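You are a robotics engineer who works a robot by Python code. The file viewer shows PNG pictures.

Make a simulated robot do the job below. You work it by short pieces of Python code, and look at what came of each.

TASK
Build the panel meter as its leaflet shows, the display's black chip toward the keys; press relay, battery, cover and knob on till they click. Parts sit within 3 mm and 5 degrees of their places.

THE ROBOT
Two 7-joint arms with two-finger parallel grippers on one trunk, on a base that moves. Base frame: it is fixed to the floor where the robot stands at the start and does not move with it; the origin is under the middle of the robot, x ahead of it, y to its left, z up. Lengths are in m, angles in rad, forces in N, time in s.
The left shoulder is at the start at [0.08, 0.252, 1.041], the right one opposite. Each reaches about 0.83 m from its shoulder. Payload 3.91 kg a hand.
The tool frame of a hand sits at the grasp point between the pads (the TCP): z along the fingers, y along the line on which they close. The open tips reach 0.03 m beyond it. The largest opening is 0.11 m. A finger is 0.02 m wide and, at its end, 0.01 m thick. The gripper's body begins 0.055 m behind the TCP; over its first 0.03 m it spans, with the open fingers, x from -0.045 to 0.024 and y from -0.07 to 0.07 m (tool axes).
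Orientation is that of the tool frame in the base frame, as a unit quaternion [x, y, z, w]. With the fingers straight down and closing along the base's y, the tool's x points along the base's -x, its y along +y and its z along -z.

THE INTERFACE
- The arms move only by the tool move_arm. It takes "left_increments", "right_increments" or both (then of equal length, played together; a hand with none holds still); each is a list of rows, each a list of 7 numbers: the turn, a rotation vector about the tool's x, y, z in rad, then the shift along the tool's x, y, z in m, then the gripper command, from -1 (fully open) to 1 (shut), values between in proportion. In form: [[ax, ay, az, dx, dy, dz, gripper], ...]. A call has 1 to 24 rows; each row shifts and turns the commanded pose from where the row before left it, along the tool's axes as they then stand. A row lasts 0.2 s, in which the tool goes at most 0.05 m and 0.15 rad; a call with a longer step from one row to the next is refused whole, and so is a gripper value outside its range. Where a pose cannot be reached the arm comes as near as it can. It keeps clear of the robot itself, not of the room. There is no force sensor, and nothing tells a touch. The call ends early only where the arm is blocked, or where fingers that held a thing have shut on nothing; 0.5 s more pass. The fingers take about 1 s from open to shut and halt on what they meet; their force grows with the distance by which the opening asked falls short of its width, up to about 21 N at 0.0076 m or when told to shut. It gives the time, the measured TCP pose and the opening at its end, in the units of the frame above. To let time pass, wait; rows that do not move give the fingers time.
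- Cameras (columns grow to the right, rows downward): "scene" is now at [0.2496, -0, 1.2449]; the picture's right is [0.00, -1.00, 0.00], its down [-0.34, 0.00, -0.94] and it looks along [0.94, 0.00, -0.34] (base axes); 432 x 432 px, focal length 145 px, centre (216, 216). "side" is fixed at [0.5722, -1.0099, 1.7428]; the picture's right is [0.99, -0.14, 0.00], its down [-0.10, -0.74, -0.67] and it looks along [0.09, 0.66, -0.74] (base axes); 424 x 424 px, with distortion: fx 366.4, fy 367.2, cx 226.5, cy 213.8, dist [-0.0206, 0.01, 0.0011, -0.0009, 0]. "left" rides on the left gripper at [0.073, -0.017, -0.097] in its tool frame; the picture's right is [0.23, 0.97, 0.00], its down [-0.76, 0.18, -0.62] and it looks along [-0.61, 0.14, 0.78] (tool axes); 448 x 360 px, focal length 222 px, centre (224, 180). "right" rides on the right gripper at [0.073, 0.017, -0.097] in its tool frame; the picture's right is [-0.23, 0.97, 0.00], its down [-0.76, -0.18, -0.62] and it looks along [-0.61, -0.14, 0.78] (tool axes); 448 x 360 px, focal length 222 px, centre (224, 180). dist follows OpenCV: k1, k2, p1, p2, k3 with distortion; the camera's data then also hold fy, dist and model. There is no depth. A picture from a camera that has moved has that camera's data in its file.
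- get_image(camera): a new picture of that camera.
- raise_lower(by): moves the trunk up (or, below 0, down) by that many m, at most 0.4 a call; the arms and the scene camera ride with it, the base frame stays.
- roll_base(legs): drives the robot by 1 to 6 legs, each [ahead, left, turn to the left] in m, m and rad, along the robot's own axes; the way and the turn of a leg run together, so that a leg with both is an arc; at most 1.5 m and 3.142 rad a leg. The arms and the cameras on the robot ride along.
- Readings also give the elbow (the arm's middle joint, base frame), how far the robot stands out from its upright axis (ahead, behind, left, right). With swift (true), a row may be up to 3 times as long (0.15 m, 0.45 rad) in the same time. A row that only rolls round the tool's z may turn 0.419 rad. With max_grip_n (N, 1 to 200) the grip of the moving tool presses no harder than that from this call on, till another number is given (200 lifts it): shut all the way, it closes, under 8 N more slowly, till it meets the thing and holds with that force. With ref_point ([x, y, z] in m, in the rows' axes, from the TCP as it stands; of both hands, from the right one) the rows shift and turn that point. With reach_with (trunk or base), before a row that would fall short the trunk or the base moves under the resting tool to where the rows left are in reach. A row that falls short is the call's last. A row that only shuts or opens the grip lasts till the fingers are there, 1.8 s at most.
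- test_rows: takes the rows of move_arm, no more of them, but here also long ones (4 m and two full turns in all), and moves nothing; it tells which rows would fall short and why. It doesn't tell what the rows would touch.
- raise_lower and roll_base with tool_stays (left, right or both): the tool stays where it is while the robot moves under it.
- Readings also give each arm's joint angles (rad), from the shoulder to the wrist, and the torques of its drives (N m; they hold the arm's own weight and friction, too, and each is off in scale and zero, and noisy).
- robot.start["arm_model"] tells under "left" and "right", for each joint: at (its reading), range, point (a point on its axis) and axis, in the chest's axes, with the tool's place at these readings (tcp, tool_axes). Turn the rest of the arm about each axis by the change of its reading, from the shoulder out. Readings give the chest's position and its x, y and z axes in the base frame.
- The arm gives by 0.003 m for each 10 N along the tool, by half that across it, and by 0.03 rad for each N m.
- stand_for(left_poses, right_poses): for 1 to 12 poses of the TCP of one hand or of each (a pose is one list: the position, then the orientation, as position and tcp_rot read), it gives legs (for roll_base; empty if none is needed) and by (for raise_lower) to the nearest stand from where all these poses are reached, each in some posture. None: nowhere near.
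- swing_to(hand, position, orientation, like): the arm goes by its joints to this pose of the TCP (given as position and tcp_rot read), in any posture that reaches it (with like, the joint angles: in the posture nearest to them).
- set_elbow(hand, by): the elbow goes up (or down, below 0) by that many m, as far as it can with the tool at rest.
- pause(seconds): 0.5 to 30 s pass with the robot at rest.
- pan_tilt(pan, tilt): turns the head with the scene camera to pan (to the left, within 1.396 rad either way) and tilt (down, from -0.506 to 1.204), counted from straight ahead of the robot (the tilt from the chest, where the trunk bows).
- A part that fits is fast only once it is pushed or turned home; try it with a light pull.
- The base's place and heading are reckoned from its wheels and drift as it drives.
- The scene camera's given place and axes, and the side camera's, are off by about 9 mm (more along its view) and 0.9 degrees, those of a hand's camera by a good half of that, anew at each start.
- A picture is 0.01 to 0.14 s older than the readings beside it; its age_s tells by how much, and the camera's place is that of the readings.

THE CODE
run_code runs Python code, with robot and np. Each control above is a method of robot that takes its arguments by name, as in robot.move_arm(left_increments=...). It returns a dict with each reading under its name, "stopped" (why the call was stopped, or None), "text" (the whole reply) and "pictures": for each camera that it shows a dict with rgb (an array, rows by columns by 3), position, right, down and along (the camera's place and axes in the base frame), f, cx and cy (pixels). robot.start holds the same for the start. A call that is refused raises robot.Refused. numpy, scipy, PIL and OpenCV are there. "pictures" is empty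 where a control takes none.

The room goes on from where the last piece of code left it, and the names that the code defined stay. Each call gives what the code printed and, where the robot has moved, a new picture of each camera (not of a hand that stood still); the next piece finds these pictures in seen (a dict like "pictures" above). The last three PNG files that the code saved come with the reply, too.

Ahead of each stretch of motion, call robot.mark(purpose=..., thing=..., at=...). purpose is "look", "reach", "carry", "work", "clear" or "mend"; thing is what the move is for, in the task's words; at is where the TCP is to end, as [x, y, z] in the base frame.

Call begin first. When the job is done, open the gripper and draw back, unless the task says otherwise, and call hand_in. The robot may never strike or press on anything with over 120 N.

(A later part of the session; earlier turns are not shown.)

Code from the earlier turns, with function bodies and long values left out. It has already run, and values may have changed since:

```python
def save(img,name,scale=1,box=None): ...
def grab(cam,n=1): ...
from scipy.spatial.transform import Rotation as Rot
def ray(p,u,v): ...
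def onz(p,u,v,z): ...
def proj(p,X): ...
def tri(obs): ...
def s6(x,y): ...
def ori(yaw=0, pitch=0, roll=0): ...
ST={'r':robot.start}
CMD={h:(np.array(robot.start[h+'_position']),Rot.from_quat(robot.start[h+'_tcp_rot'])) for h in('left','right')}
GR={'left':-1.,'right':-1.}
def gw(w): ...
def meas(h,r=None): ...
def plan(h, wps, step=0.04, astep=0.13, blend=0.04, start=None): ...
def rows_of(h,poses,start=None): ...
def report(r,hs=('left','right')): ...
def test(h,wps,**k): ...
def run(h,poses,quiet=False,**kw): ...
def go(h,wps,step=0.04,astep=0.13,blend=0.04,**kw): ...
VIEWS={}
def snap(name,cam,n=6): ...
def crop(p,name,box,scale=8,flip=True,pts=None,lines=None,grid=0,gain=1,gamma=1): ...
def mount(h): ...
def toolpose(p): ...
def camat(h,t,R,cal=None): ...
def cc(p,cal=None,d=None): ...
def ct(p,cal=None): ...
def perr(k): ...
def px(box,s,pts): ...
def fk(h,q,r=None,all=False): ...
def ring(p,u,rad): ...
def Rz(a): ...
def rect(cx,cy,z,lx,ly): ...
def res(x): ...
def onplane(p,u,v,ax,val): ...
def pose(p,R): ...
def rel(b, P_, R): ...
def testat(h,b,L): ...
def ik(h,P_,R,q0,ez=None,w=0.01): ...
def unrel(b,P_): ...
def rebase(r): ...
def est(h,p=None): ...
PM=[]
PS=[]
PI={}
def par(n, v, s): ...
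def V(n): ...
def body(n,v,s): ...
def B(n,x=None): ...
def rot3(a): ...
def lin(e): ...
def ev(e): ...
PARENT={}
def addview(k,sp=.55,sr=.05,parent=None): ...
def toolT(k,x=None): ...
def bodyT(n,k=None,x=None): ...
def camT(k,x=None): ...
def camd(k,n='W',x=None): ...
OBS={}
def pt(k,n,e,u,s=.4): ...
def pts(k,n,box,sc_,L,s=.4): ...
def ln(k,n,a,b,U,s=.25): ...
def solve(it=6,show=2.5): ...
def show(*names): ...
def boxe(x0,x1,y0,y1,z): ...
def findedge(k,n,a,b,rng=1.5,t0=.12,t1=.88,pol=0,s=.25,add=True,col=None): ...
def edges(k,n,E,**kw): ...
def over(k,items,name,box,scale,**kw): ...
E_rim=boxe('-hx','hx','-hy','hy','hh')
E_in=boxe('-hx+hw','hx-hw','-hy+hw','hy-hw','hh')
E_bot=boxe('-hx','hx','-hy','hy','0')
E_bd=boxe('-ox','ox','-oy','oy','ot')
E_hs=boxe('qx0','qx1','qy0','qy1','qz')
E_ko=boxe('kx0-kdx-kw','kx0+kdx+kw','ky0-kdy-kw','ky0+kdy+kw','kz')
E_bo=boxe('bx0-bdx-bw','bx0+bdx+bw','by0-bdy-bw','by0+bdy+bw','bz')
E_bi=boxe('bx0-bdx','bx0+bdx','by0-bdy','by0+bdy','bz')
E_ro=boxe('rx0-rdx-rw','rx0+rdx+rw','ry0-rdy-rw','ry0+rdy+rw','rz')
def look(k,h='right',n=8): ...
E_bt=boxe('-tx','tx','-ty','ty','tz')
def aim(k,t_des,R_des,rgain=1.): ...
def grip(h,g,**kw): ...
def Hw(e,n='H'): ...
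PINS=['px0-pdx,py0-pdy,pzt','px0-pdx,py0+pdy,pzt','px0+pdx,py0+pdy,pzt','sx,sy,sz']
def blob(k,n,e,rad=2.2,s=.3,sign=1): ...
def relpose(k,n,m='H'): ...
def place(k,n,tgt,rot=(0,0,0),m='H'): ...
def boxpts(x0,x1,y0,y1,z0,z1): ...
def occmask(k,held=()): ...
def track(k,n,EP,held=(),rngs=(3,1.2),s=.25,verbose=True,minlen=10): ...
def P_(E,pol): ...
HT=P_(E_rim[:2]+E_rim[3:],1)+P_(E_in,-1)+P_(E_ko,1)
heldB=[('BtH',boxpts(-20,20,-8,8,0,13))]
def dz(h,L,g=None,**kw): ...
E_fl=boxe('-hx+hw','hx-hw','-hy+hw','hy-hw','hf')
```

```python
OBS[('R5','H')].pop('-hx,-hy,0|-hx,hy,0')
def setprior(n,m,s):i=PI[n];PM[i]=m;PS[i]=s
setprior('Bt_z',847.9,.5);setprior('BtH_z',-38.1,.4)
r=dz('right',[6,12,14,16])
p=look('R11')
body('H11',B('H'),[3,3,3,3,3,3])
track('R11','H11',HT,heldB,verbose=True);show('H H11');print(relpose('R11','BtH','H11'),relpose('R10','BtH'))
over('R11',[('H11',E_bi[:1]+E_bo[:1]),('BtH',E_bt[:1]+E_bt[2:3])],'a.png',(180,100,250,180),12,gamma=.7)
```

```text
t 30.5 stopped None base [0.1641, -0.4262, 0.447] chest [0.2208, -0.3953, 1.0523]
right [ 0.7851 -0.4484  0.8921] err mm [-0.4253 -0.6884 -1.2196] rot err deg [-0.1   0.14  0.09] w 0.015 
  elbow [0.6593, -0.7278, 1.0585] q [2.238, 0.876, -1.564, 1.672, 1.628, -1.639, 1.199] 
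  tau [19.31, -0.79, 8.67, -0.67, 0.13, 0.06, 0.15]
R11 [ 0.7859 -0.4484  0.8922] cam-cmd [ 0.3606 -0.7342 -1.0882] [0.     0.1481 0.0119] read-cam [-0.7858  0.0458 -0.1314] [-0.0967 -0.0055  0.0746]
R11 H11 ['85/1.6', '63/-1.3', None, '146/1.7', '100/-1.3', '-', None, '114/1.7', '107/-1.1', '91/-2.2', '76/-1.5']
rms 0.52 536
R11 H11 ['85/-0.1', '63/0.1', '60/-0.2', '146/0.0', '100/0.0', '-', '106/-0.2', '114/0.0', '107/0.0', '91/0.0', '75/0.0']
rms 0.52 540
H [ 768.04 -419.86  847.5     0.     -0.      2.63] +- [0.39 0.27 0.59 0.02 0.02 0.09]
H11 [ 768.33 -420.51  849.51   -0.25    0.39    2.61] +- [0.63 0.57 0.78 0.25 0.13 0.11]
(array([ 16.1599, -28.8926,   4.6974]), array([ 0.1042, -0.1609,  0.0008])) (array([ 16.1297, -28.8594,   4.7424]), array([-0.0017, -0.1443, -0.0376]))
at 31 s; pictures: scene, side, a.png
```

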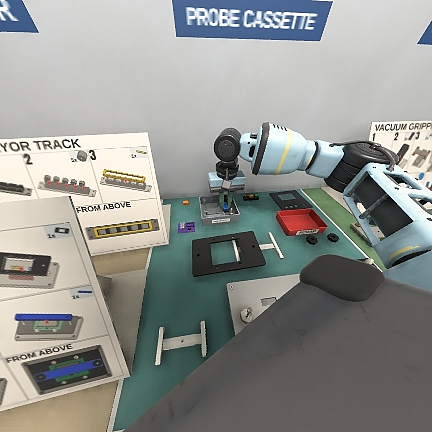

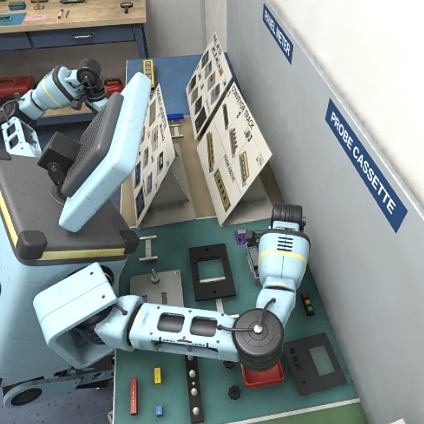

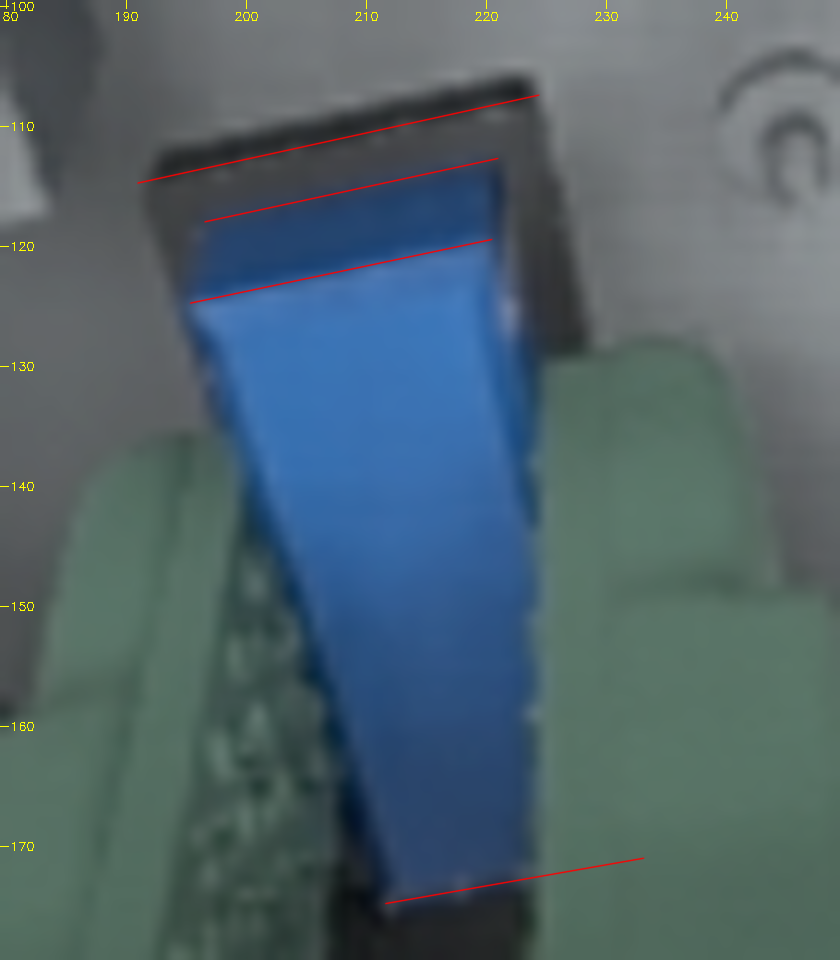

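```python
r=dz('right',[-2.5,-4.2],quiet=True)
robot.mark(purpose='clear',thing='battery',at=[0.785,-0.448,0.935])
c,Rc=CMD['right']
r=grip('right',gw(.024),quiet=True)
def tipto(tip,R): return np.array(tip)/1e3-R.apply([0,0,.03])
hs=Hw('(qx0+qx1)/2,13,0','Bd');print(hs)
Rg=ori(90+B('Bd')[5],12);pg=tipto([hs[0],hs[1],852.7],Rg);ph=pg-Rg.apply([0,0,.026]);print(pg,ph)
W=[((c[0],c[1],0.94),None,gw(.024)),((0.718,-0.34,0.94),ori(84,11),gw(.038)),(ph,Rg)]
t_=test('right',W);print(t_)
if t_.startswith('every'):
    robot.mark(purpose='reach',thing='board',at=[float(x) for x in pg])
    r=go('right',W,step=0.028,astep=0.14,blend=0.02)
    p=look('R12');snap('S12','scene')
    over('R12',[('Bd',E_bd+E_hs+E_ro)],'a.png',(150,40,290,190),7,gamma=.7)
```

```text
[ 709.7631 -294.1532  848.013 ]
[ 0.7099 -0.3004  0.882 ] [ 0.7099 -0.3058  0.9075]
every row is in reach
t 35.0 stopped None base [0.1641, -0.4262, 0.447] chest [0.2207, -0.3953, 1.0522]
right [ 0.7098 -0.3055  0.9091] err mm [-0.1294  0.2951  1.6237] rot err deg [-0.15 -0.06 -0.25] w 0.0366 
  elbow [0.6772, -0.65, 1.0546] q [2.197, 0.635, -1.47, 1.742, 1.63, -1.482, -0.024] 
  tau [18.96, 0.65, 8.51, 0.14, 0.06, 0.39, 0.2]
R12 [ 0.7103 -0.305   0.909 ] cam-cmd [0.409  0.8218 1.5102] [-0.1578 -0.1494 -0.2127] read-cam [-0.5384 -0.5267  0.1136] [ 0.0068  0.089  -0.042 ]
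at 35 s; pictures: scene, right, side, a.png
```

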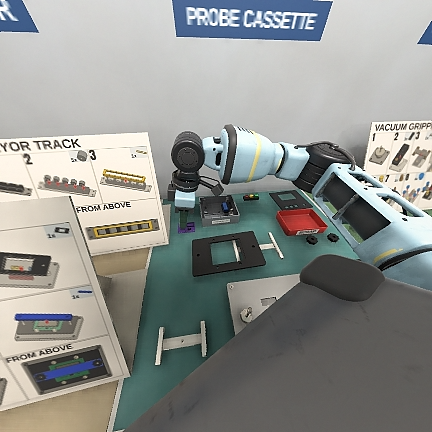

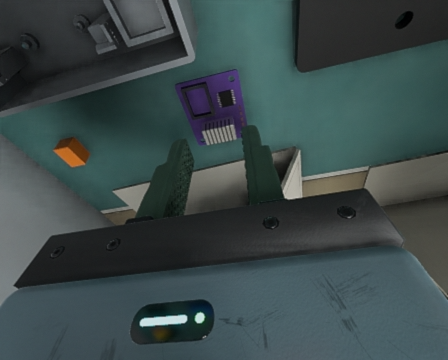

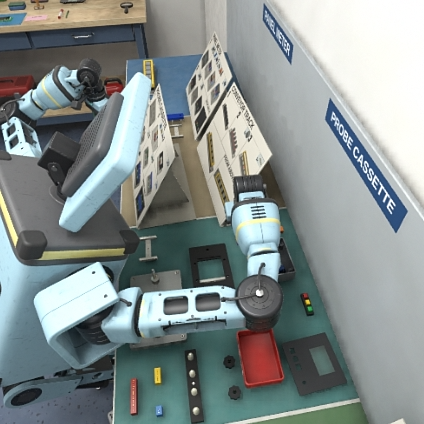

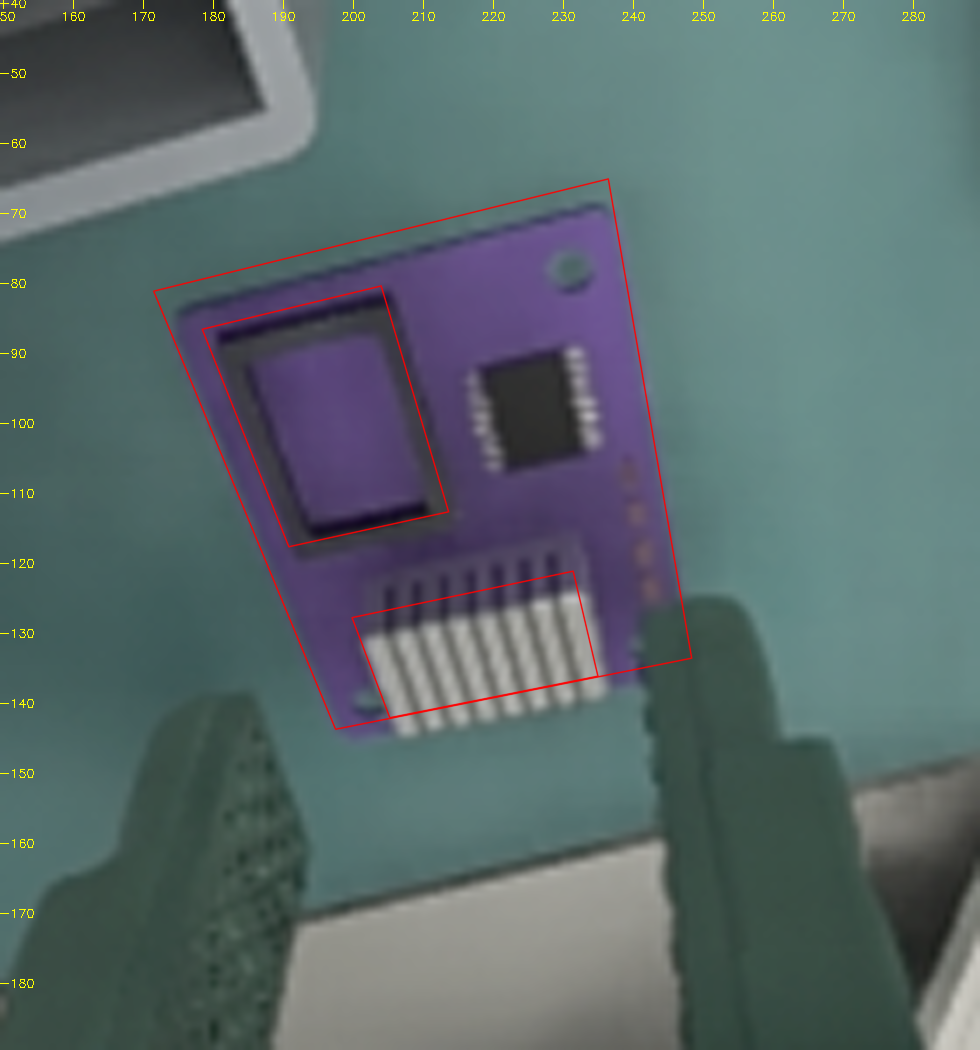

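```python
setprior('Bd_z',847.8,.5)
pts('R12','Bd',(150,40),7,[('-pdx,-pdy,ot',(571,273)),('qx0,qy0,qz',(579,590)),('qx1,qy0,qz',(361,638)),('qx1,qy1,qz',(399,739)),('qx0,qy1,qz',(609,695)),('rx0-rdx-rw,ry0-rdy-rw,rz',(394,306)),('rx0+rdx+rw,ry0-rdy-rw,rz',(215,347)),('rx0+rdx+rw,ry0+rdy+rw,rz',(300,563)),('rx0-rdx-rw,ry0+rdy+rw,rz',(456,527)),('rx0+rdx,ry0+rdy,rz',(310,540)),('rx0-rdx,ry0+rdy,rz',(431,514)),('rx0-rdx,ry0-rdy,rz',(376,331)),('rx0+rdx,ry0-rdy,rz',(243,363)),('rx0-rdx-rw,ry0-rdy-rw,ot',(390,291)),('rx0+rdx+rw,ry0-rdy-rw,ot',(216,332))],.4)
solve()
PUR=[.3,-1,.7]
E_bdb=boxe('-ox','ox','-oy','oy','0')
edges('R12','Bd',[E_bdb[3],E_bd[2]],col=PUR);edges('R12','Bd',[E_bd[0]],col=PUR,t1=.7);edges('R12','Bd',E_hs,pol=1)
edges('R2','Bd',[E_bdb[0],E_bd[1],E_bd[2],E_bdb[3]],col=PUR)
for e in(E_bd[0],E_bd[3]):OBS[('R2','Bd')].pop(e[0]+'|'+e[1],None)
edges('R6','Bd',[E_bd[2]],col=PUR,t0=.5,t1=.92,rng=3)
body('H2',B('H'),[.6,.6,.3,.02,.02,.25])
track('R12','H2',[(E_rim[0],1),(E_rim[1],1),(E_in[0],-1),(E_in[1],-1),(E_ko[1],1),(E_ko[2],1)],rngs=(4,1.2))
solve();show('calright H H2 Bd vR12 vR2');show('ox oy ot pdx pdy qx0 qx1 qy0 qy1 qz rx0 ry0 rdx rdy rw rz')
over('R12',[('Bd',E_bd+E_hs+E_ro)],'a.png',(160,55,260,155),10,gamma=.7)
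crop(VIEWS['S12'],'b.png',(135,115,255,250),8,flip=False,grid=10)
```

```text
rms 0.53 570
R12 Bd [(15.0, 1.2, -0.1), (14.0, 0.0, 0.0)]
R12 Bd [(18.0, 0.4, -0.1)]
R12 Bd [(72.0, -0.3, 0.0), (52.0, 0.1, 0.0), (85.0, 0.0, 0.0), (74.0, 0.2, -0.1)]
R2 Bd [(22.0, 0.5, 0.0), (22.0, -0.2, -0.1), (23.0, -0.1, 0.0), (19.0, 0.9, 0.0)]
R6 Bd [(23.0, -0.1, 0.0)]
R12 H2 ['-', '44/-0.8', '-', '45/-0.9', '69/-0.9', '78/-0.6']
rms 0.51 594
R12 H2 ['-', '43/0.0', '-', '45/-0.1', '69/0.1', '78/0.0']
rms 0.51 594
rms 0.51 594
calright [ 1.11  5.85 -7.97  0.35  0.13 -0.49] +- [0.26 0.24 0.42 0.06 0.05 0.08]
H [ 767.75 -419.54  847.57    0.      0.      2.63] +- [0.3  0.23 0.49 0.02 0.02 0.08]
H2 [ 767.79 -419.22  847.96    0.      0.      2.51] +- [0.31 0.27 0.28 0.02 0.02 0.1 ]
Bd [ 708.99 -305.81  847.88    0.     -0.01    0.97] +- [0.33 0.43 0.44 0.05 0.05 0.14]
vR12 [ 0.11 -0.92 -0.51 -0.   -0.    0.  ] +- [0.33 0.4  0.4  0.05 0.05 0.05]
vR2 [-0.24  0.19  0.    0.    0.   -0.  ] +- [0.22 0.24 0.3  0.05 0.05 0.04]
ox=21.96(0.09) oy=27.95(0.15) ot=1.54(0.27) pdx=16.95(0.09) pdy=23.04(0.09) qx0=-11.99(0.16) qx1=12.25(0.23) qy0=5.11(0.41) qy1=19.44(0.45) qz=12.32(0.73) rx0=9.01(0.14) ry0=-13.12(0.22) rdx=6.78(0.11) rdy=10.43(0.12) rw=2.07(0.12) rz=4.49(0.48)
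at 35 s; pictures: a.png, b.png
```

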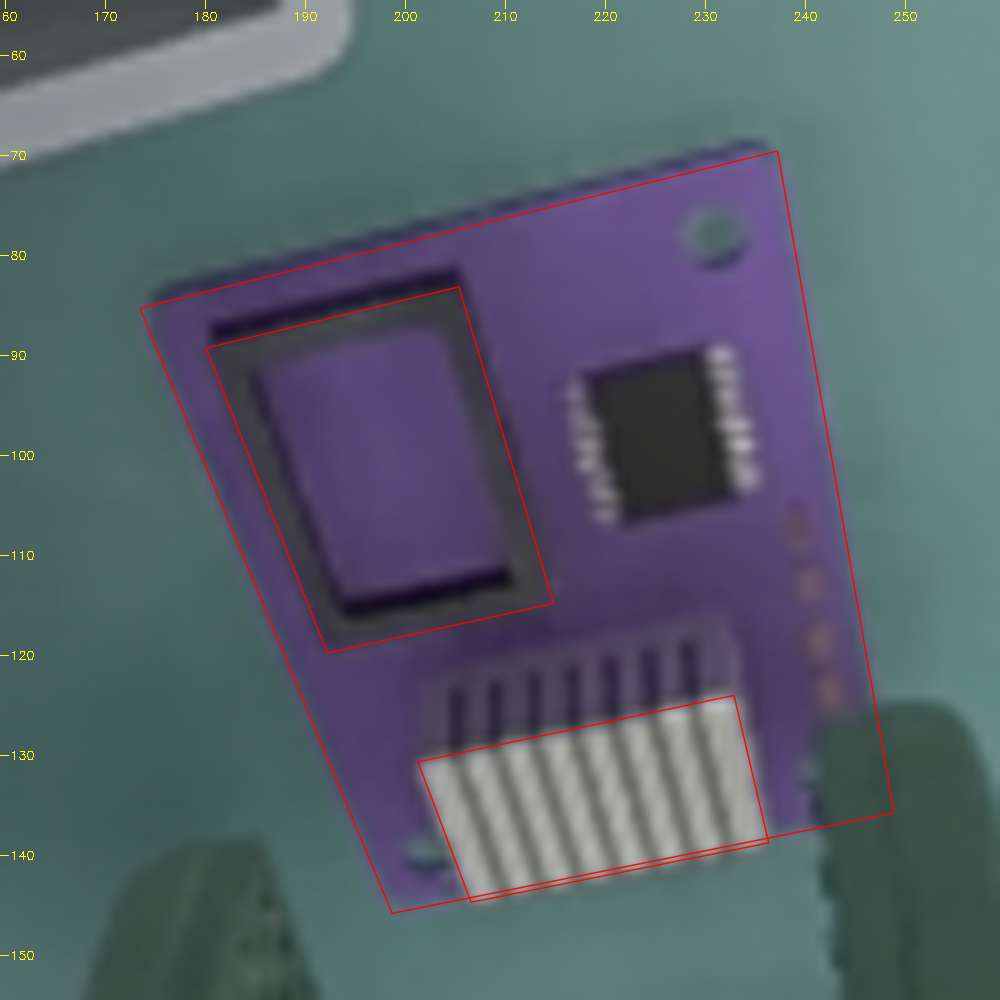

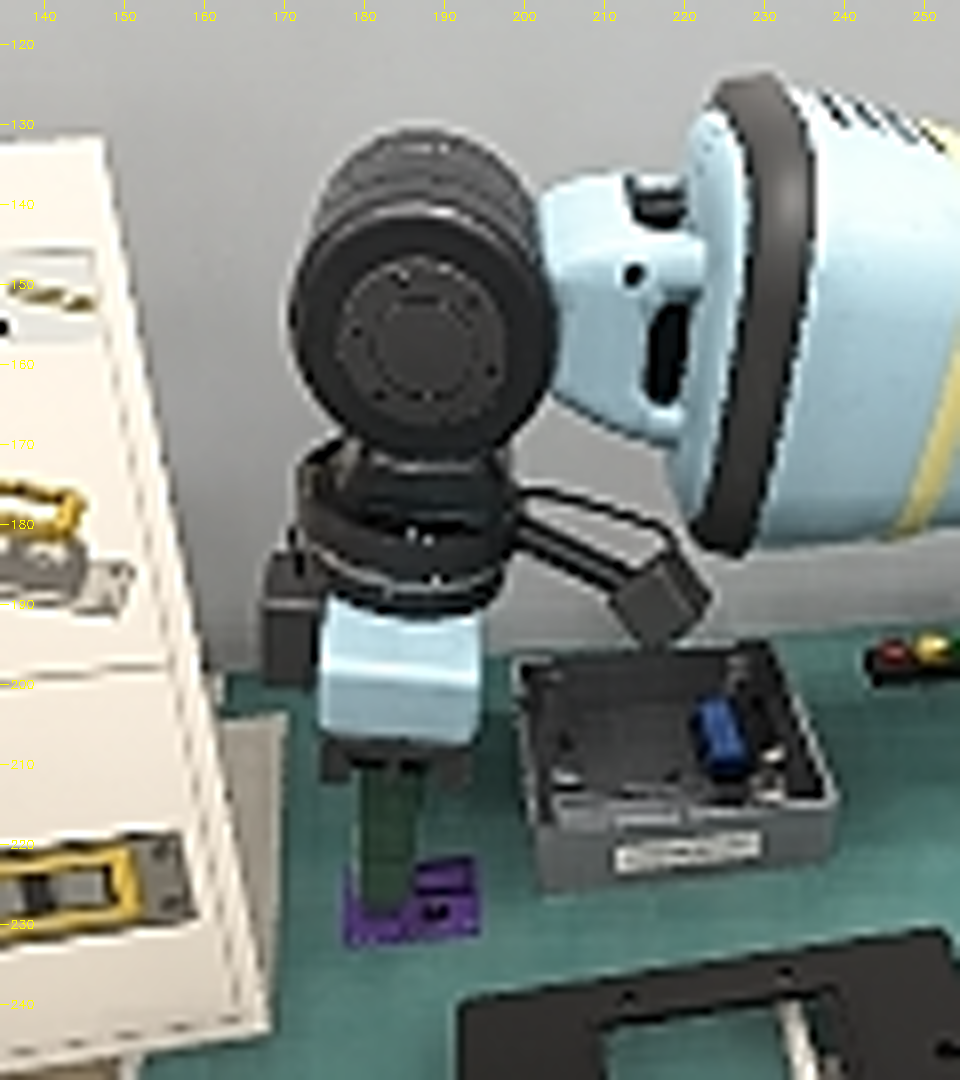

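```python
Rd=rot3([0,-12,90+B('Bd')[5]]);tip=Hw('(qx0+qx1)/2,12.2,5.6','Bd')
pg,Rg=aim('R12',tip+Rd@[0,0,30],Rd)
r=go('right',[(pg,Rg,gw(.033))],step=0.011)
p=look('R13')
BT=[(E_bdb[3],PUR),(E_bd[2],PUR),(E_bd[0],PUR)]+P_(E_hs,1)
track('R13','Bd',BT)
print(relpose('R13','T','Bd'),bodyT('Bd')[0].T@(toolT('R13')[1]+toolT('R13')[0]@[0,0,-30]-bodyT('Bd')[1]))
over('R13',[('Bd',E_bd+E_hs+E_ro)],'a.png',(150,60,270,180),8,gamma=.7)
```

```text
shift [ -1.21   6.26 -25.69] turn [0.16 0.13 0.37]
t 35.8 stopped None base [0.1641, -0.4262, 0.447] chest [0.2207, -0.3953, 1.0522]
right [ 0.707  -0.2985  0.8833] err mm [-1.7189  1.0367  1.5138] rot err deg [-0.23 -0.18  0.02] w 0.0337 
  elbow [0.6753, -0.6418, 1.0419] q [2.152, 0.62, -1.485, 1.745, 1.587, -1.447, -0.021] 
  tau [19.6, -0.04, 7.96, -0.16, 0.04, 0.36, 0.21]
R13 [ 0.7072 -0.2978  0.8824] cam-cmd [-1.5584  1.748   0.6001] [-0.2906 -0.129  -0.0434] read-cam [-0.1605 -0.7113  0.9137] [ 0.0612 -0.0462  0.0672]
R13 Bd ['14/2.8', '12/-0.4', '14/0.6', '63/0.6', '40/-1.6', '-', '54/2.0']
rms 0.52 606
R13 Bd ['14/-0.1', '12/0.1', '14/0.1', '67/0.0', '40/0.1', '-', '55/0.0']
rms 0.52 606
(array([-2.0376,  6.3939, 34.7591]), array([ 9.34  , -9.3196, 89.8572])) [-2.0556 12.5682  5.4013]
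at 36 s; pictures: scene, right, side, a.png
```

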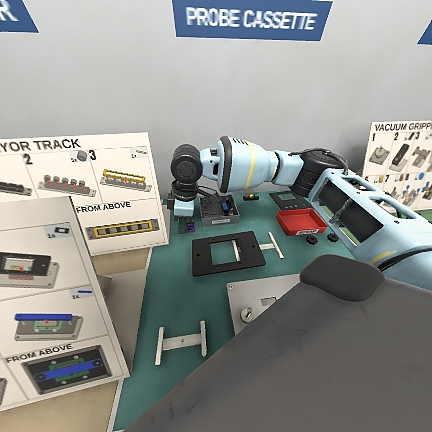

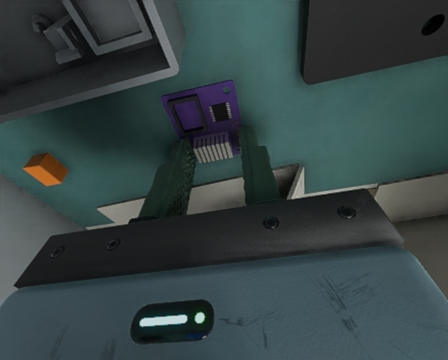

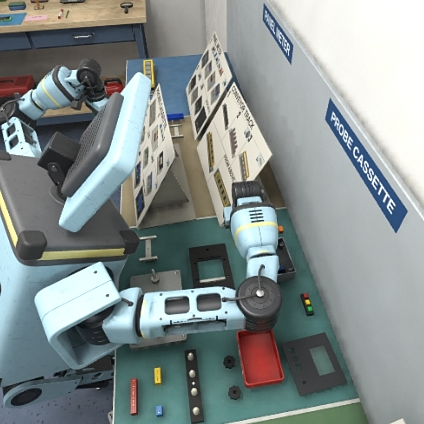

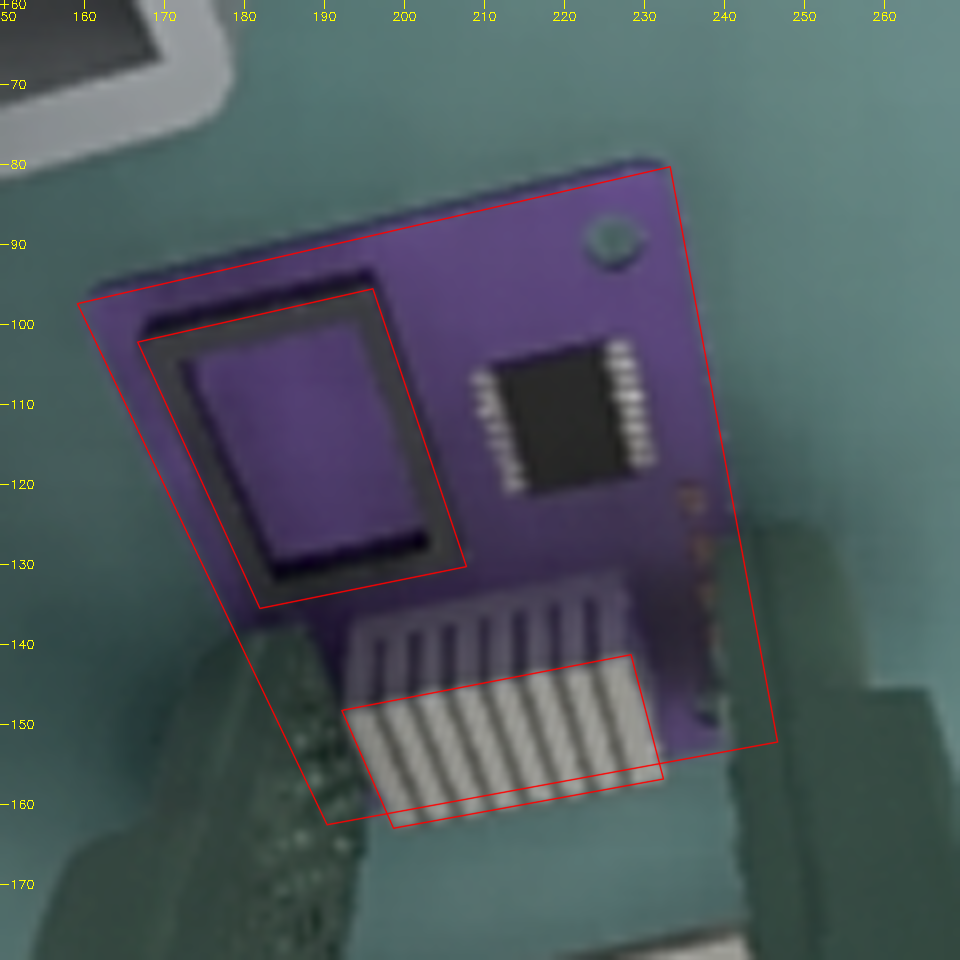

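```python
r=grip('right',1.0)
p=look('R14')
assert 0.02<r['right_gripper_width']<0.027
def attach(n,src,k,sig,fix=None):
    PARENT[n]='T';R,t=toolT(k);Rb,tb=bodyT(src);o=R.T@(tb-t);a=Rot.from_matrix(R.T@Rb).as_euler('xyz',degrees=True)
    v=np.r_[o,a]
    for i,x in (fix or {}).items():v[i]=x
    body(n,v,sig);print(n,v)
attach('BdH','Bd','R13',[.7,.3,.3,.15,.15,.3],{1:0.1,5:-90})
track('R14','BdH',BT);show('BdH')
pg,Rg=place('R14','BdH','px0,py0,pzt+6',m='H2');c=CMD['right'][0]
robot.mark(purpose='carry',thing='board',at=[float(pg[0]),float(pg[1]),0.889])
W=[((c[0]+.003,c[1]-.008,0.938),None),((pg[0],pg[1],0.938),Rg),(pg,Rg)]
t_=test('right',W);print(t_);assert t_.startswith('every')
r=go('right',W,step=0.025,blend=0.02)
p=look('R15');heldBd=[('BdH',boxpts(-22,22,-28,28,0,5)),('BdH',boxpts(-12,12,5,20,0,13))]
track('R15','H2',HT,heldBd,rngs=(4,1.2));track('R15','BdH',BT,rngs=(1.5,))
print(relpose('R15','BdH','H2'),ev('px0,py0,pzt'));show('calright H2 BdH vR15')
over('R15',[('H2',E_in+PINS),('BdH',E_bd)],'a.png',(90,0,390,220),4,gamma=.6)
```

```text
t 36.4 stopped None base [0.1641, -0.4262, 0.447] chest [0.2206, -0.3952, 1.0522]
right [ 0.708  -0.2991  0.8837] err mm [-0.7189  0.4367  1.9138] rot err deg [ 0.26 -0.   -0.04] w 0.0233 
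  elbow [0.676, -0.6477, 1.0408] q [2.15, 0.625, -1.484, 1.747, 1.587, -1.438, -0.023] 
  tau [18.23, -0.04, 7.51, -0.44, 0.01, 0.03, 0.13]
R14 [ 0.7073 -0.299   0.883 ] cam-cmd [-1.4155  0.5524  1.1798] [ 0.3136 -0.1583 -0.1695] read-cam [ 0.6966 -0.1157  0.734 ] [-0.0529  0.1575  0.1299]
BdH [-13.4181   0.1    -32.6978 -11.8769  -0.0344 -90.    ]
R14 BdH ['15/-0.5', '12/-0.4', '16/0.5', '-', '30/0.5', '-', '63/-0.5']
rms 0.52 616
R14 BdH ['15/0.0', '12/0.0', '16/0.0', '-', '30/0.1', '-', '63/0.0']
rms 0.52 616
BdH [-13.71  -0.08 -32.73 -11.91  -0.05 -89.74] +- [0.23 0.15 0.27 0.15 0.15 0.18]
shift [ 75.02 -94.59  15.49] turn [-0.55  0.09  1.17]
every row is in reach
t 38.7 stopped None base [0.1641, -0.4262, 0.447] chest [0.2206, -0.3966, 1.0515]
right [ 0.7828 -0.3937  0.8973] err mm [-0.9398  0.425   0.0198] rot err deg [ 0.16 -0.05 -0.14] w 0.0233 
  elbow [0.6613, -0.7139, 1.0448] q [2.168, 0.833, -1.463, 1.644, 1.662, -1.496, -0.349] 
  tau [18.55, 0.59, 8.35, -0.03, 0.07, 0.39, 0.13]
R15 [ 0.7841 -0.3939  0.8985] cam-cmd [0.322  0.231  1.1922] [ 0.2223  0.0011 -0.2174] read-cam [-1.2618  0.194  -1.1724] [-0.0647 -0.0482  0.0759]
R15 H2 ['69/-3.0', '53/-1.4', '-', '127/-3.0', '113/-1.4', '33/0.9', '70/2.8', '113/-2.6', '105/-1.7', '118/2.0', '121/2.3']
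rms 0.51 636
R15 H2 ['69/0.0', '53/0.1', '-', '127/0.0', '113/0.1', '32/0.0', '67/0.1', '113/-0.1', '106/-0.2', '118/-0.1', '120/0.1']
rms 0.51 636
R15 BdH ['11/0.0', '6/-0.1', '15/-0.1', '-', '66/-0.5', '-', '71/0.0']
rms 0.53 646
(array([17.7145, 17.0762, 14.5385]), array([-0.0756,  0.0885,  0.0263])) [15.8722 18.0909 10.0207]
calright [ 1.37  6.   -8.21  0.36  0.13 -0.46] +- [0.21 0.21 0.35 0.05 0.04 0.07]
H2 [ 767.52 -419.04  848.12   -0.      0.      2.47] +- [0.26 0.23 0.27 0.02 0.02 0.08]
BdH [-13.8   -0.06 -32.68 -11.9   -0.04 -89.65] +- [0.22 0.14 0.26 0.14 0.14 0.14]
vR15 [ 0.74 -0.59 -0.54  0.01 -0.01  0.01] +- [0.26 0.29 0.35 0.05 0.05 0.04]
at 39 s; pictures: scene, right, side, a.png
```

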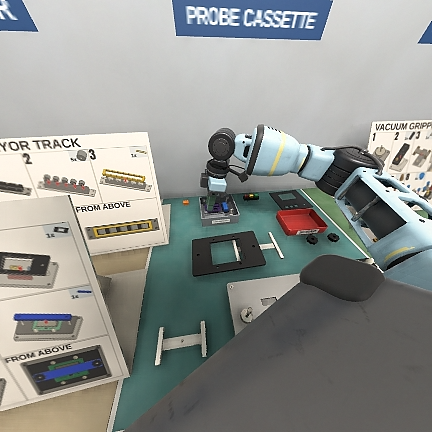

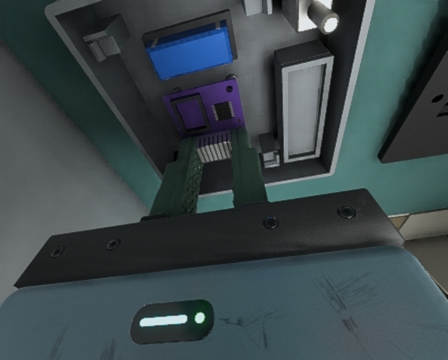

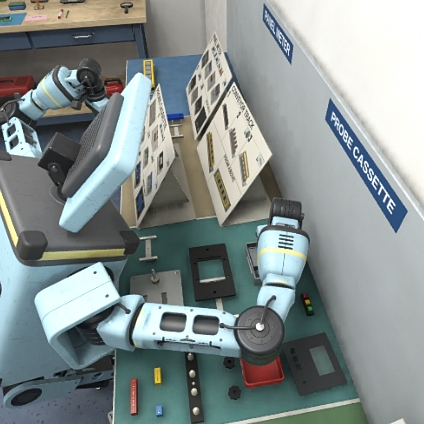

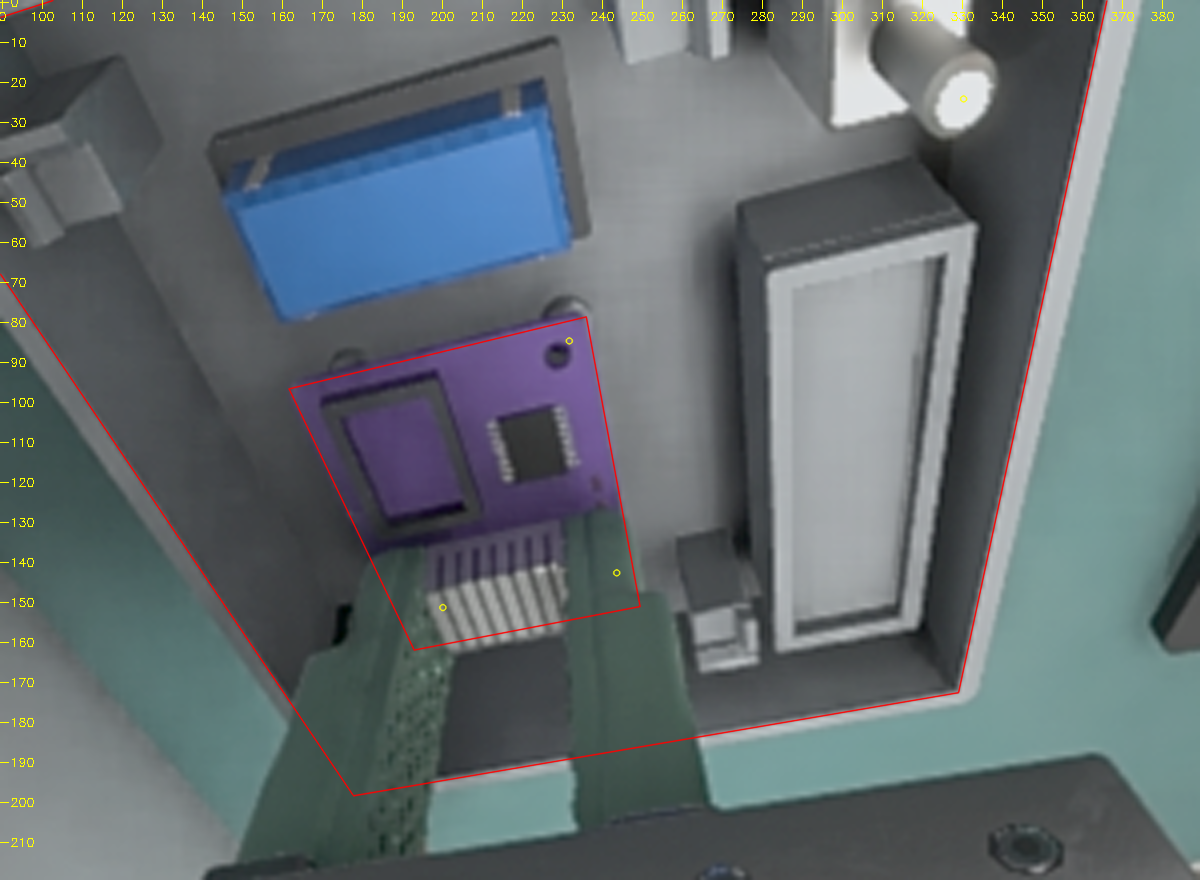

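```python
u,d=blob('R15','BdH','-pdx,-pdy,ot',3,sign=-1);print(d);pt('R15','BdH','-pdx,-pdy,ot',u,.3)
pt('R15','H2','sx,sy,sz',px((90,0),4,(963,100)),.4)
solve(3);print(relpose('R15','BdH','H2'))
pg,Rg=place('R15','BdH','px0,py0,pzt+1',m='H2')
r=go('right',[(pg,Rg)],step=0.003)
p=look('R16');track('R16','H2',HT,heldBd,verbose=False)
print(relpose('R16','BdH','H2'),ev('px0,py0,pzt'))
over('R16',[('H2',PINS)],'a.png',(150,65,260,135),12,gamma=.6)
```

```text
[ 0.1  -0.75]
rms 0.53 650
(array([17.6933, 16.9294, 14.6632]), array([-0.0658,  0.0629,  0.0563]))
shift [-1.86  1.06 -3.69] turn [ 0.07 -0.06 -0.06]
t 39.4 stopped None base [0.1641, -0.4262, 0.447] chest [0.2206, -0.3966, 1.0515]
right [ 0.7821 -0.3928  0.8941] err mm [0.2205 0.262  0.5146] rot err deg [-0.08  0.17 -0.07] w 0.0233 
  elbow [0.664, -0.714, 1.0444] q [2.162, 0.833, -1.463, 1.651, 1.656, -1.491, -0.34] 
  tau [18.42, -0.29, 8.16, 0.23, 0.12, 0.3, 0.18]
R16 [ 0.7822 -0.3934  0.8943] cam-cmd [ 0.2912 -0.3388  0.666 ] [ 0.0824  0.0883 -0.1903] read-cam [-0.0707  0.6008 -0.1514] [-0.1573  0.0828  0.1225]
rms 0.53 670
rms 0.52 670
(array([15.7232, 17.9585, 10.8798]), array([-0.146 ,  0.1324,  0.0101])) [15.9093 18.1085 10.0024]
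at 39 s; pictures: scene, right, side, a.png
```

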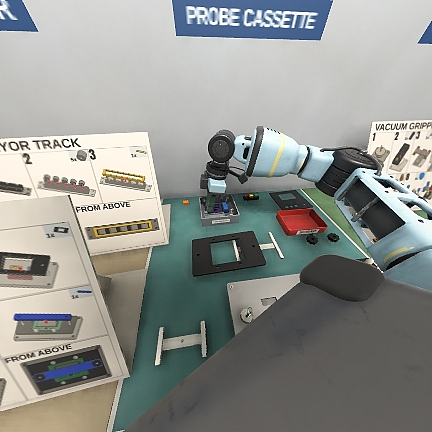

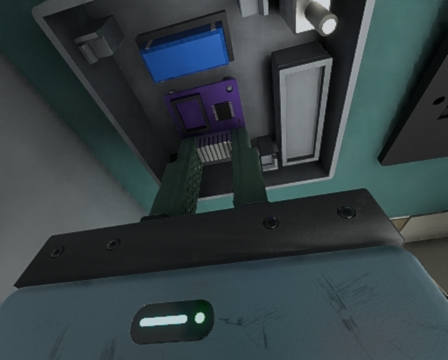

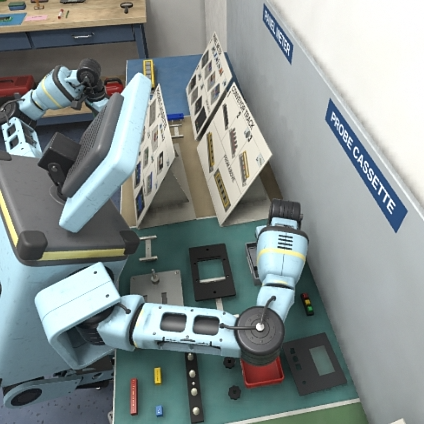

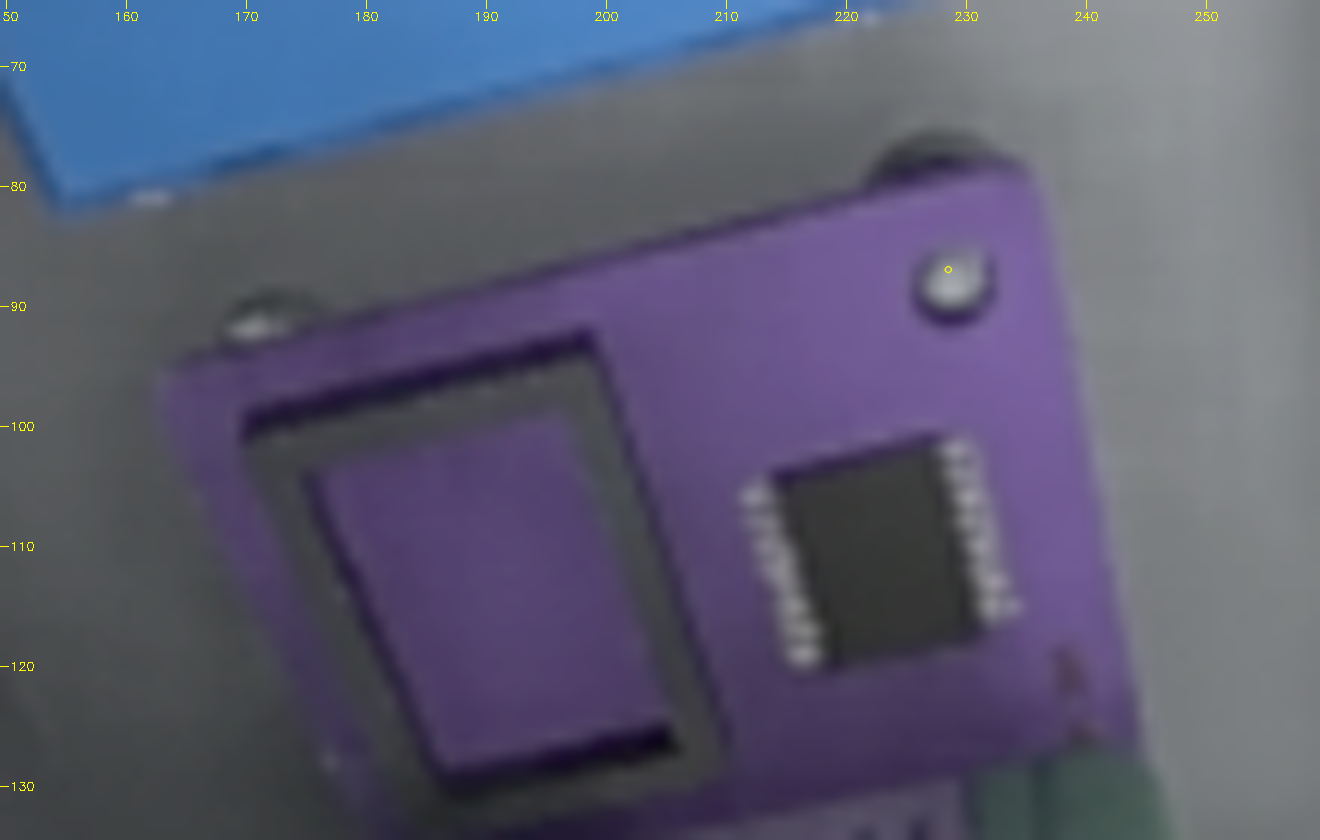

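```python
pg,Rg=place('R16','BdH','px0-.1,py0+.1,pz-1.2',m='H2')
r=go('right',[(pg,Rg)],step=0.002)
p=look('R17');track('R17','H2',HT,heldBd,verbose=False)
print(relpose('R17','BdH','H2'),ev('px0,py0,pz'))
over('R17',[('H2',PINS),('BdH',E_bd)],'a.png',(150,65,260,170),10,gamma=.6)
crop(VIEWS['R13'],'b.png',(10,140,80,195),14,flip=False,grid=10)
crop(VIEWS['R8'],'c.png',(385,140,448,195),14,flip=False,grid=10)
```

```text
shift [-0.    0.16 -5.87] turn [ 0.15 -0.13 -0.01]
t 40.2 stopped None base [0.1641, -0.4262, 0.447] chest [0.2203, -0.3967, 1.0516]
right [ 0.78   -0.3931  0.8907] err mm [-1.8792 -0.1991  2.9869] rot err deg [ 0.1  -0.   -0.25] w 0.0233 
  elbow [0.6626, -0.7109, 1.0425] q [2.154, 0.836, -1.463, 1.655, 1.651, -1.482, -0.342] 
  tau [16.0, 0.0, 7.09, 0.08, 0.18, 0.23, 0.11]
R17 [ 0.7814 -0.3929  0.89  ] cam-cmd [-0.4527  0.0199  2.2988] [ 0.1404  0.1094 -0.0605] read-cam [-1.4264 -0.219   0.6881] [-0.039  -0.1113 -0.1925]
rms 0.52 690
rms 0.52 690
(array([15.5244, 18.1257,  7.4604]), array([ 0.0701, -0.0362,  0.0361])) [15.9073 18.0993  6.2113]
at 40 s; pictures: scene, right, side, a.png, b.png, c.png
```

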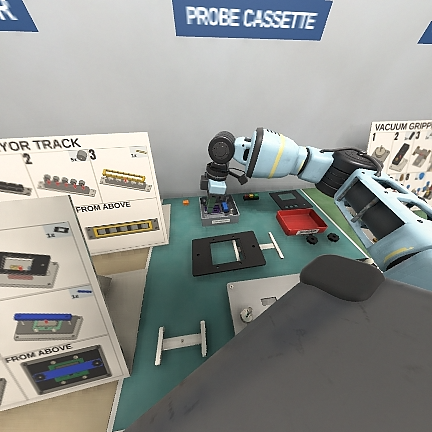

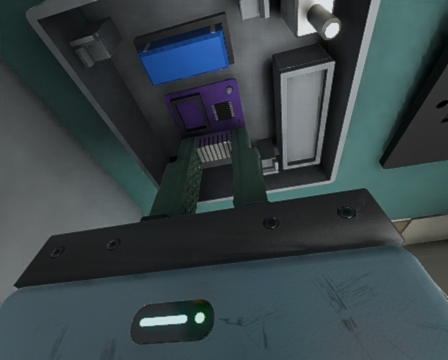

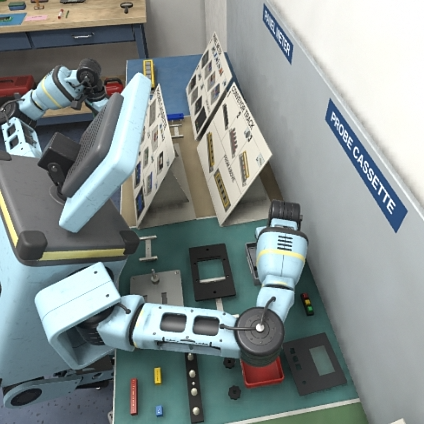

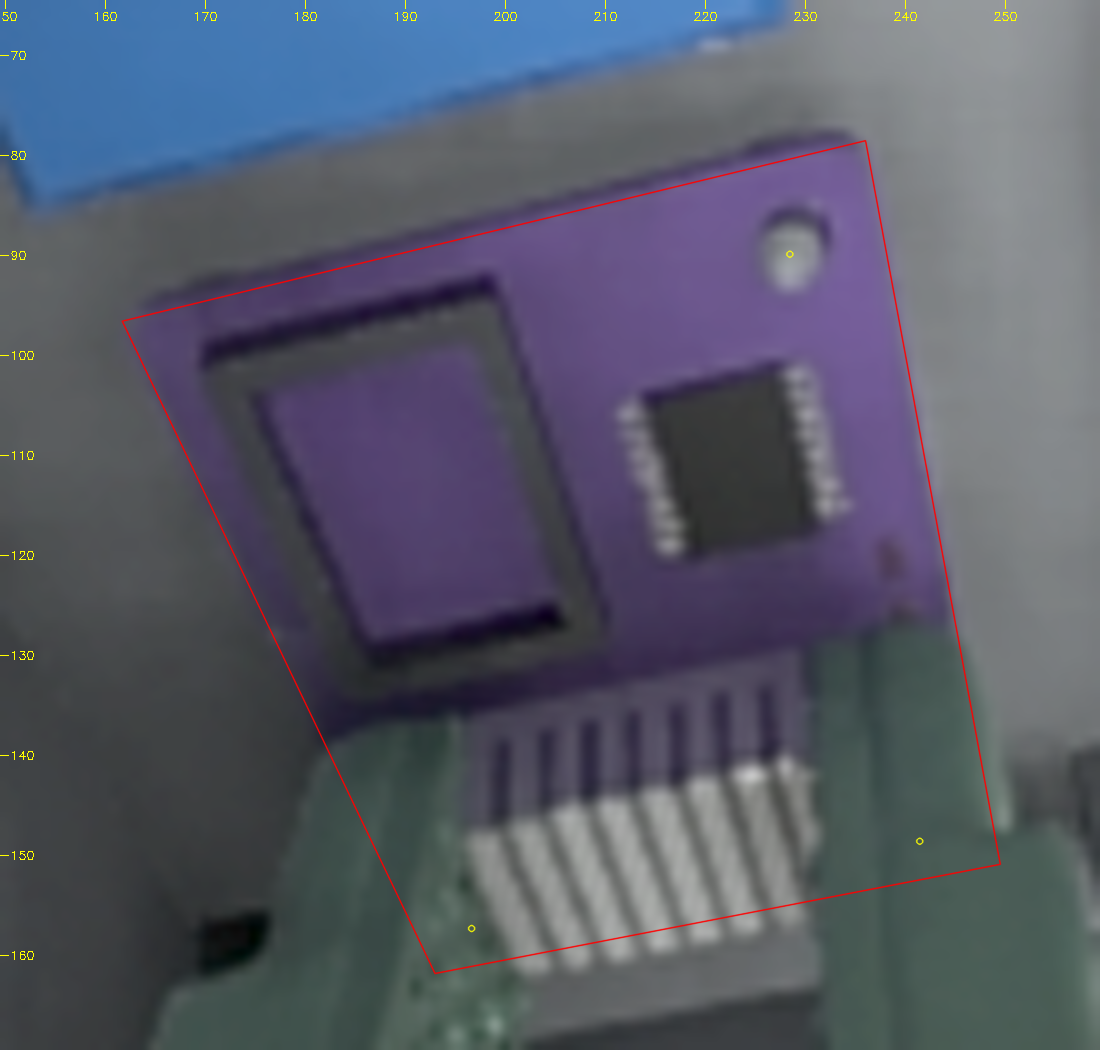

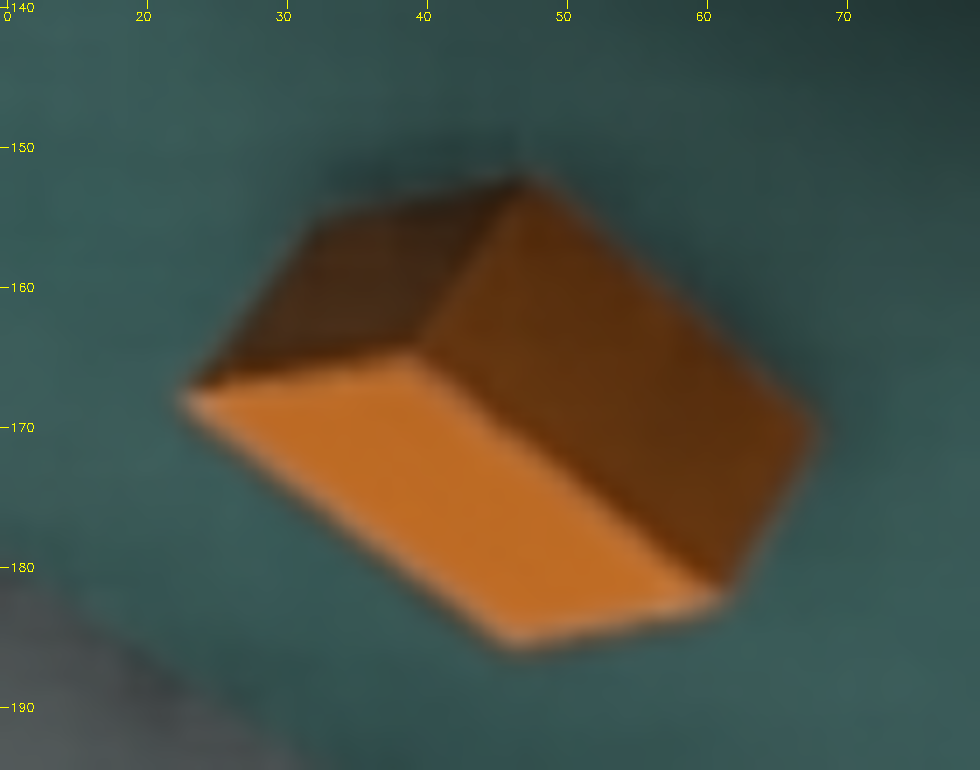

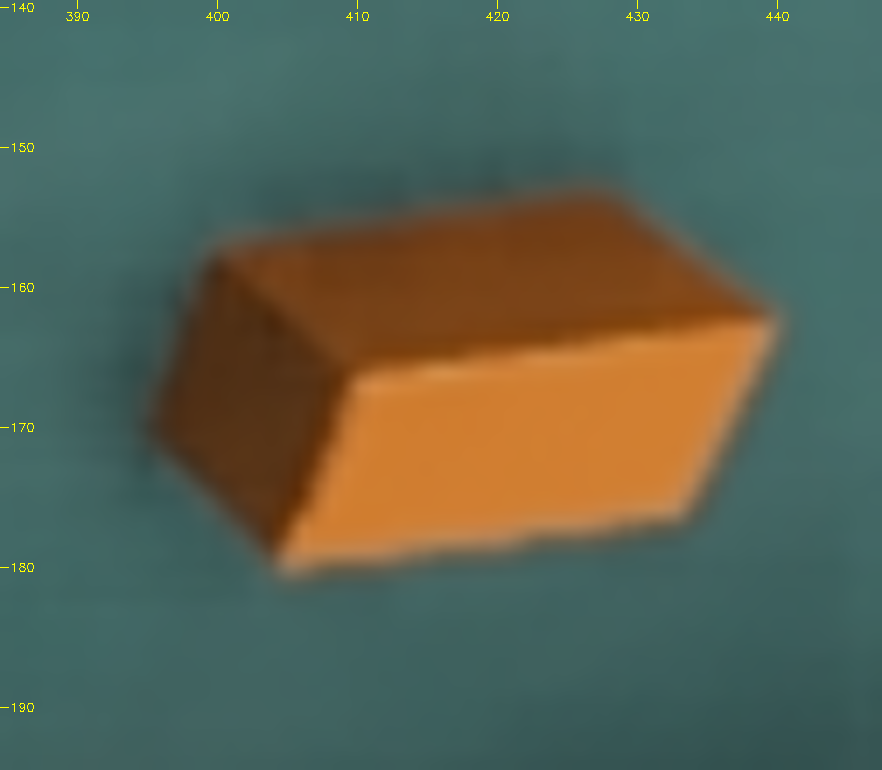

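```python
body('Rl',[832,-301.6,848,0,0,4],[8,8,.5,.03,.03,8])
for n,v_,s_ in[('ux',6.5,1),('uy',10,1),('uz',12,3)]:par(n,v_,s_)
pts('R13','Rl',(10,140),14,[('-ux,-uy,0',(532,168)),('ux,-uy,0',(315,218)),('-ux,uy,0',(828,425)),('-ux,-uy,uz',(410,350)),('ux,-uy,uz',(172,397)),('ux,uy,uz',(510,655)),('-ux,uy,uz',(733,604))],.5)
pts('R8','Rl',(385,140),14,[('-ux,-uy,0',(207,245)),('ux,-uy,0',(142,438)),('-ux,uy,0',(610,183)),('-ux,-uy,uz',(347,375)),('ux,-uy,uz',(273,583)),('ux,uy,uz',(690,523)),('-ux,uy,uz',(788,312))],.5)
solve();show('Rl ux uy uz')
q=camd('R13');print('wall',onz(q,0,179,848),onz(q,30,194,848));q=camd('R12');print(onz(q,0,131,848),onz(q,100,208,848))
b=B('Rl');Rg=ori(90+b[5],8);ax=rot3([0,0,b[5]])[:,0]
tipR=np.r_[b[:2],848+5.8]-ax*16;pg=tipto(tipR,Rg)
qq,e=ik('right',pg,Rg,np.array(ST['r']['right_joint angles']));T,RR,J=fk('right',qq,all=True);print(qq,J)
fa=(J[5]-J[4])/np.linalg.norm(J[5]-J[4]);a6=np.cross(fa,RR.apply([0,0,1]));a6/=np.linalg.norm(a6);print(fa,a6,'wrist xmax',J[5][0]+.042*abs(a6[0])+.036*np.sqrt(1-a6[0]**2))
T,RR,J=fk('right',ST['r']['right_joint angles'],all=True);fa=(J[5]-J[4])/np.linalg.norm(J[5]-J[4]);a6=np.cross(fa,RR.apply([0,0,1]));a6/=np.linalg.norm(a6)
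d=snap('D17','side');qd=camd('D0')
crop(d,'a.png',(240,180,330,270),11,flip=False,grid=10,pts=proj(qd,[J[5]*1e3+a6*s_ for s_ in(-50,-40,-30,0,30,40,50)]))
```

```text
rms 0.52 718
Rl [ 832.99 -299.87  847.91    0.     -0.      1.61] +- [0.56 0.51 0.45 0.03 0.03 0.59]
ux=6.87(0.13) uy=10.25(0.11) uz=12.88(0.23)
wall [ 885.468  -293.3935  848.    ] [ 879.8089 -270.7661  848.    ]
[ 878.087  -327.6457  848.    ] [ 872.0653 -210.0906  848.    ]
[ 2.1745  0.4997 -1.5044  1.2498  1.6175 -1.519  -0.4023] [[ 0.3138 -0.5537  1.0406]
 [ 0.344  -0.6169  1.0406]
 [ 0.4437 -0.6223  1.0422]
 [ 0.6779 -0.6049  1.0483]
 [ 0.7416 -0.5247  1.0556]
 [ 0.8178 -0.3309  1.0717]
 [ 0.8177 -0.3232  1.0172]]
[0.365  0.9278 0.0768] [-0.9307  0.3617  0.0545] wrist xmax 0.8700862629508057
at 40 s; pictures: a.png
```

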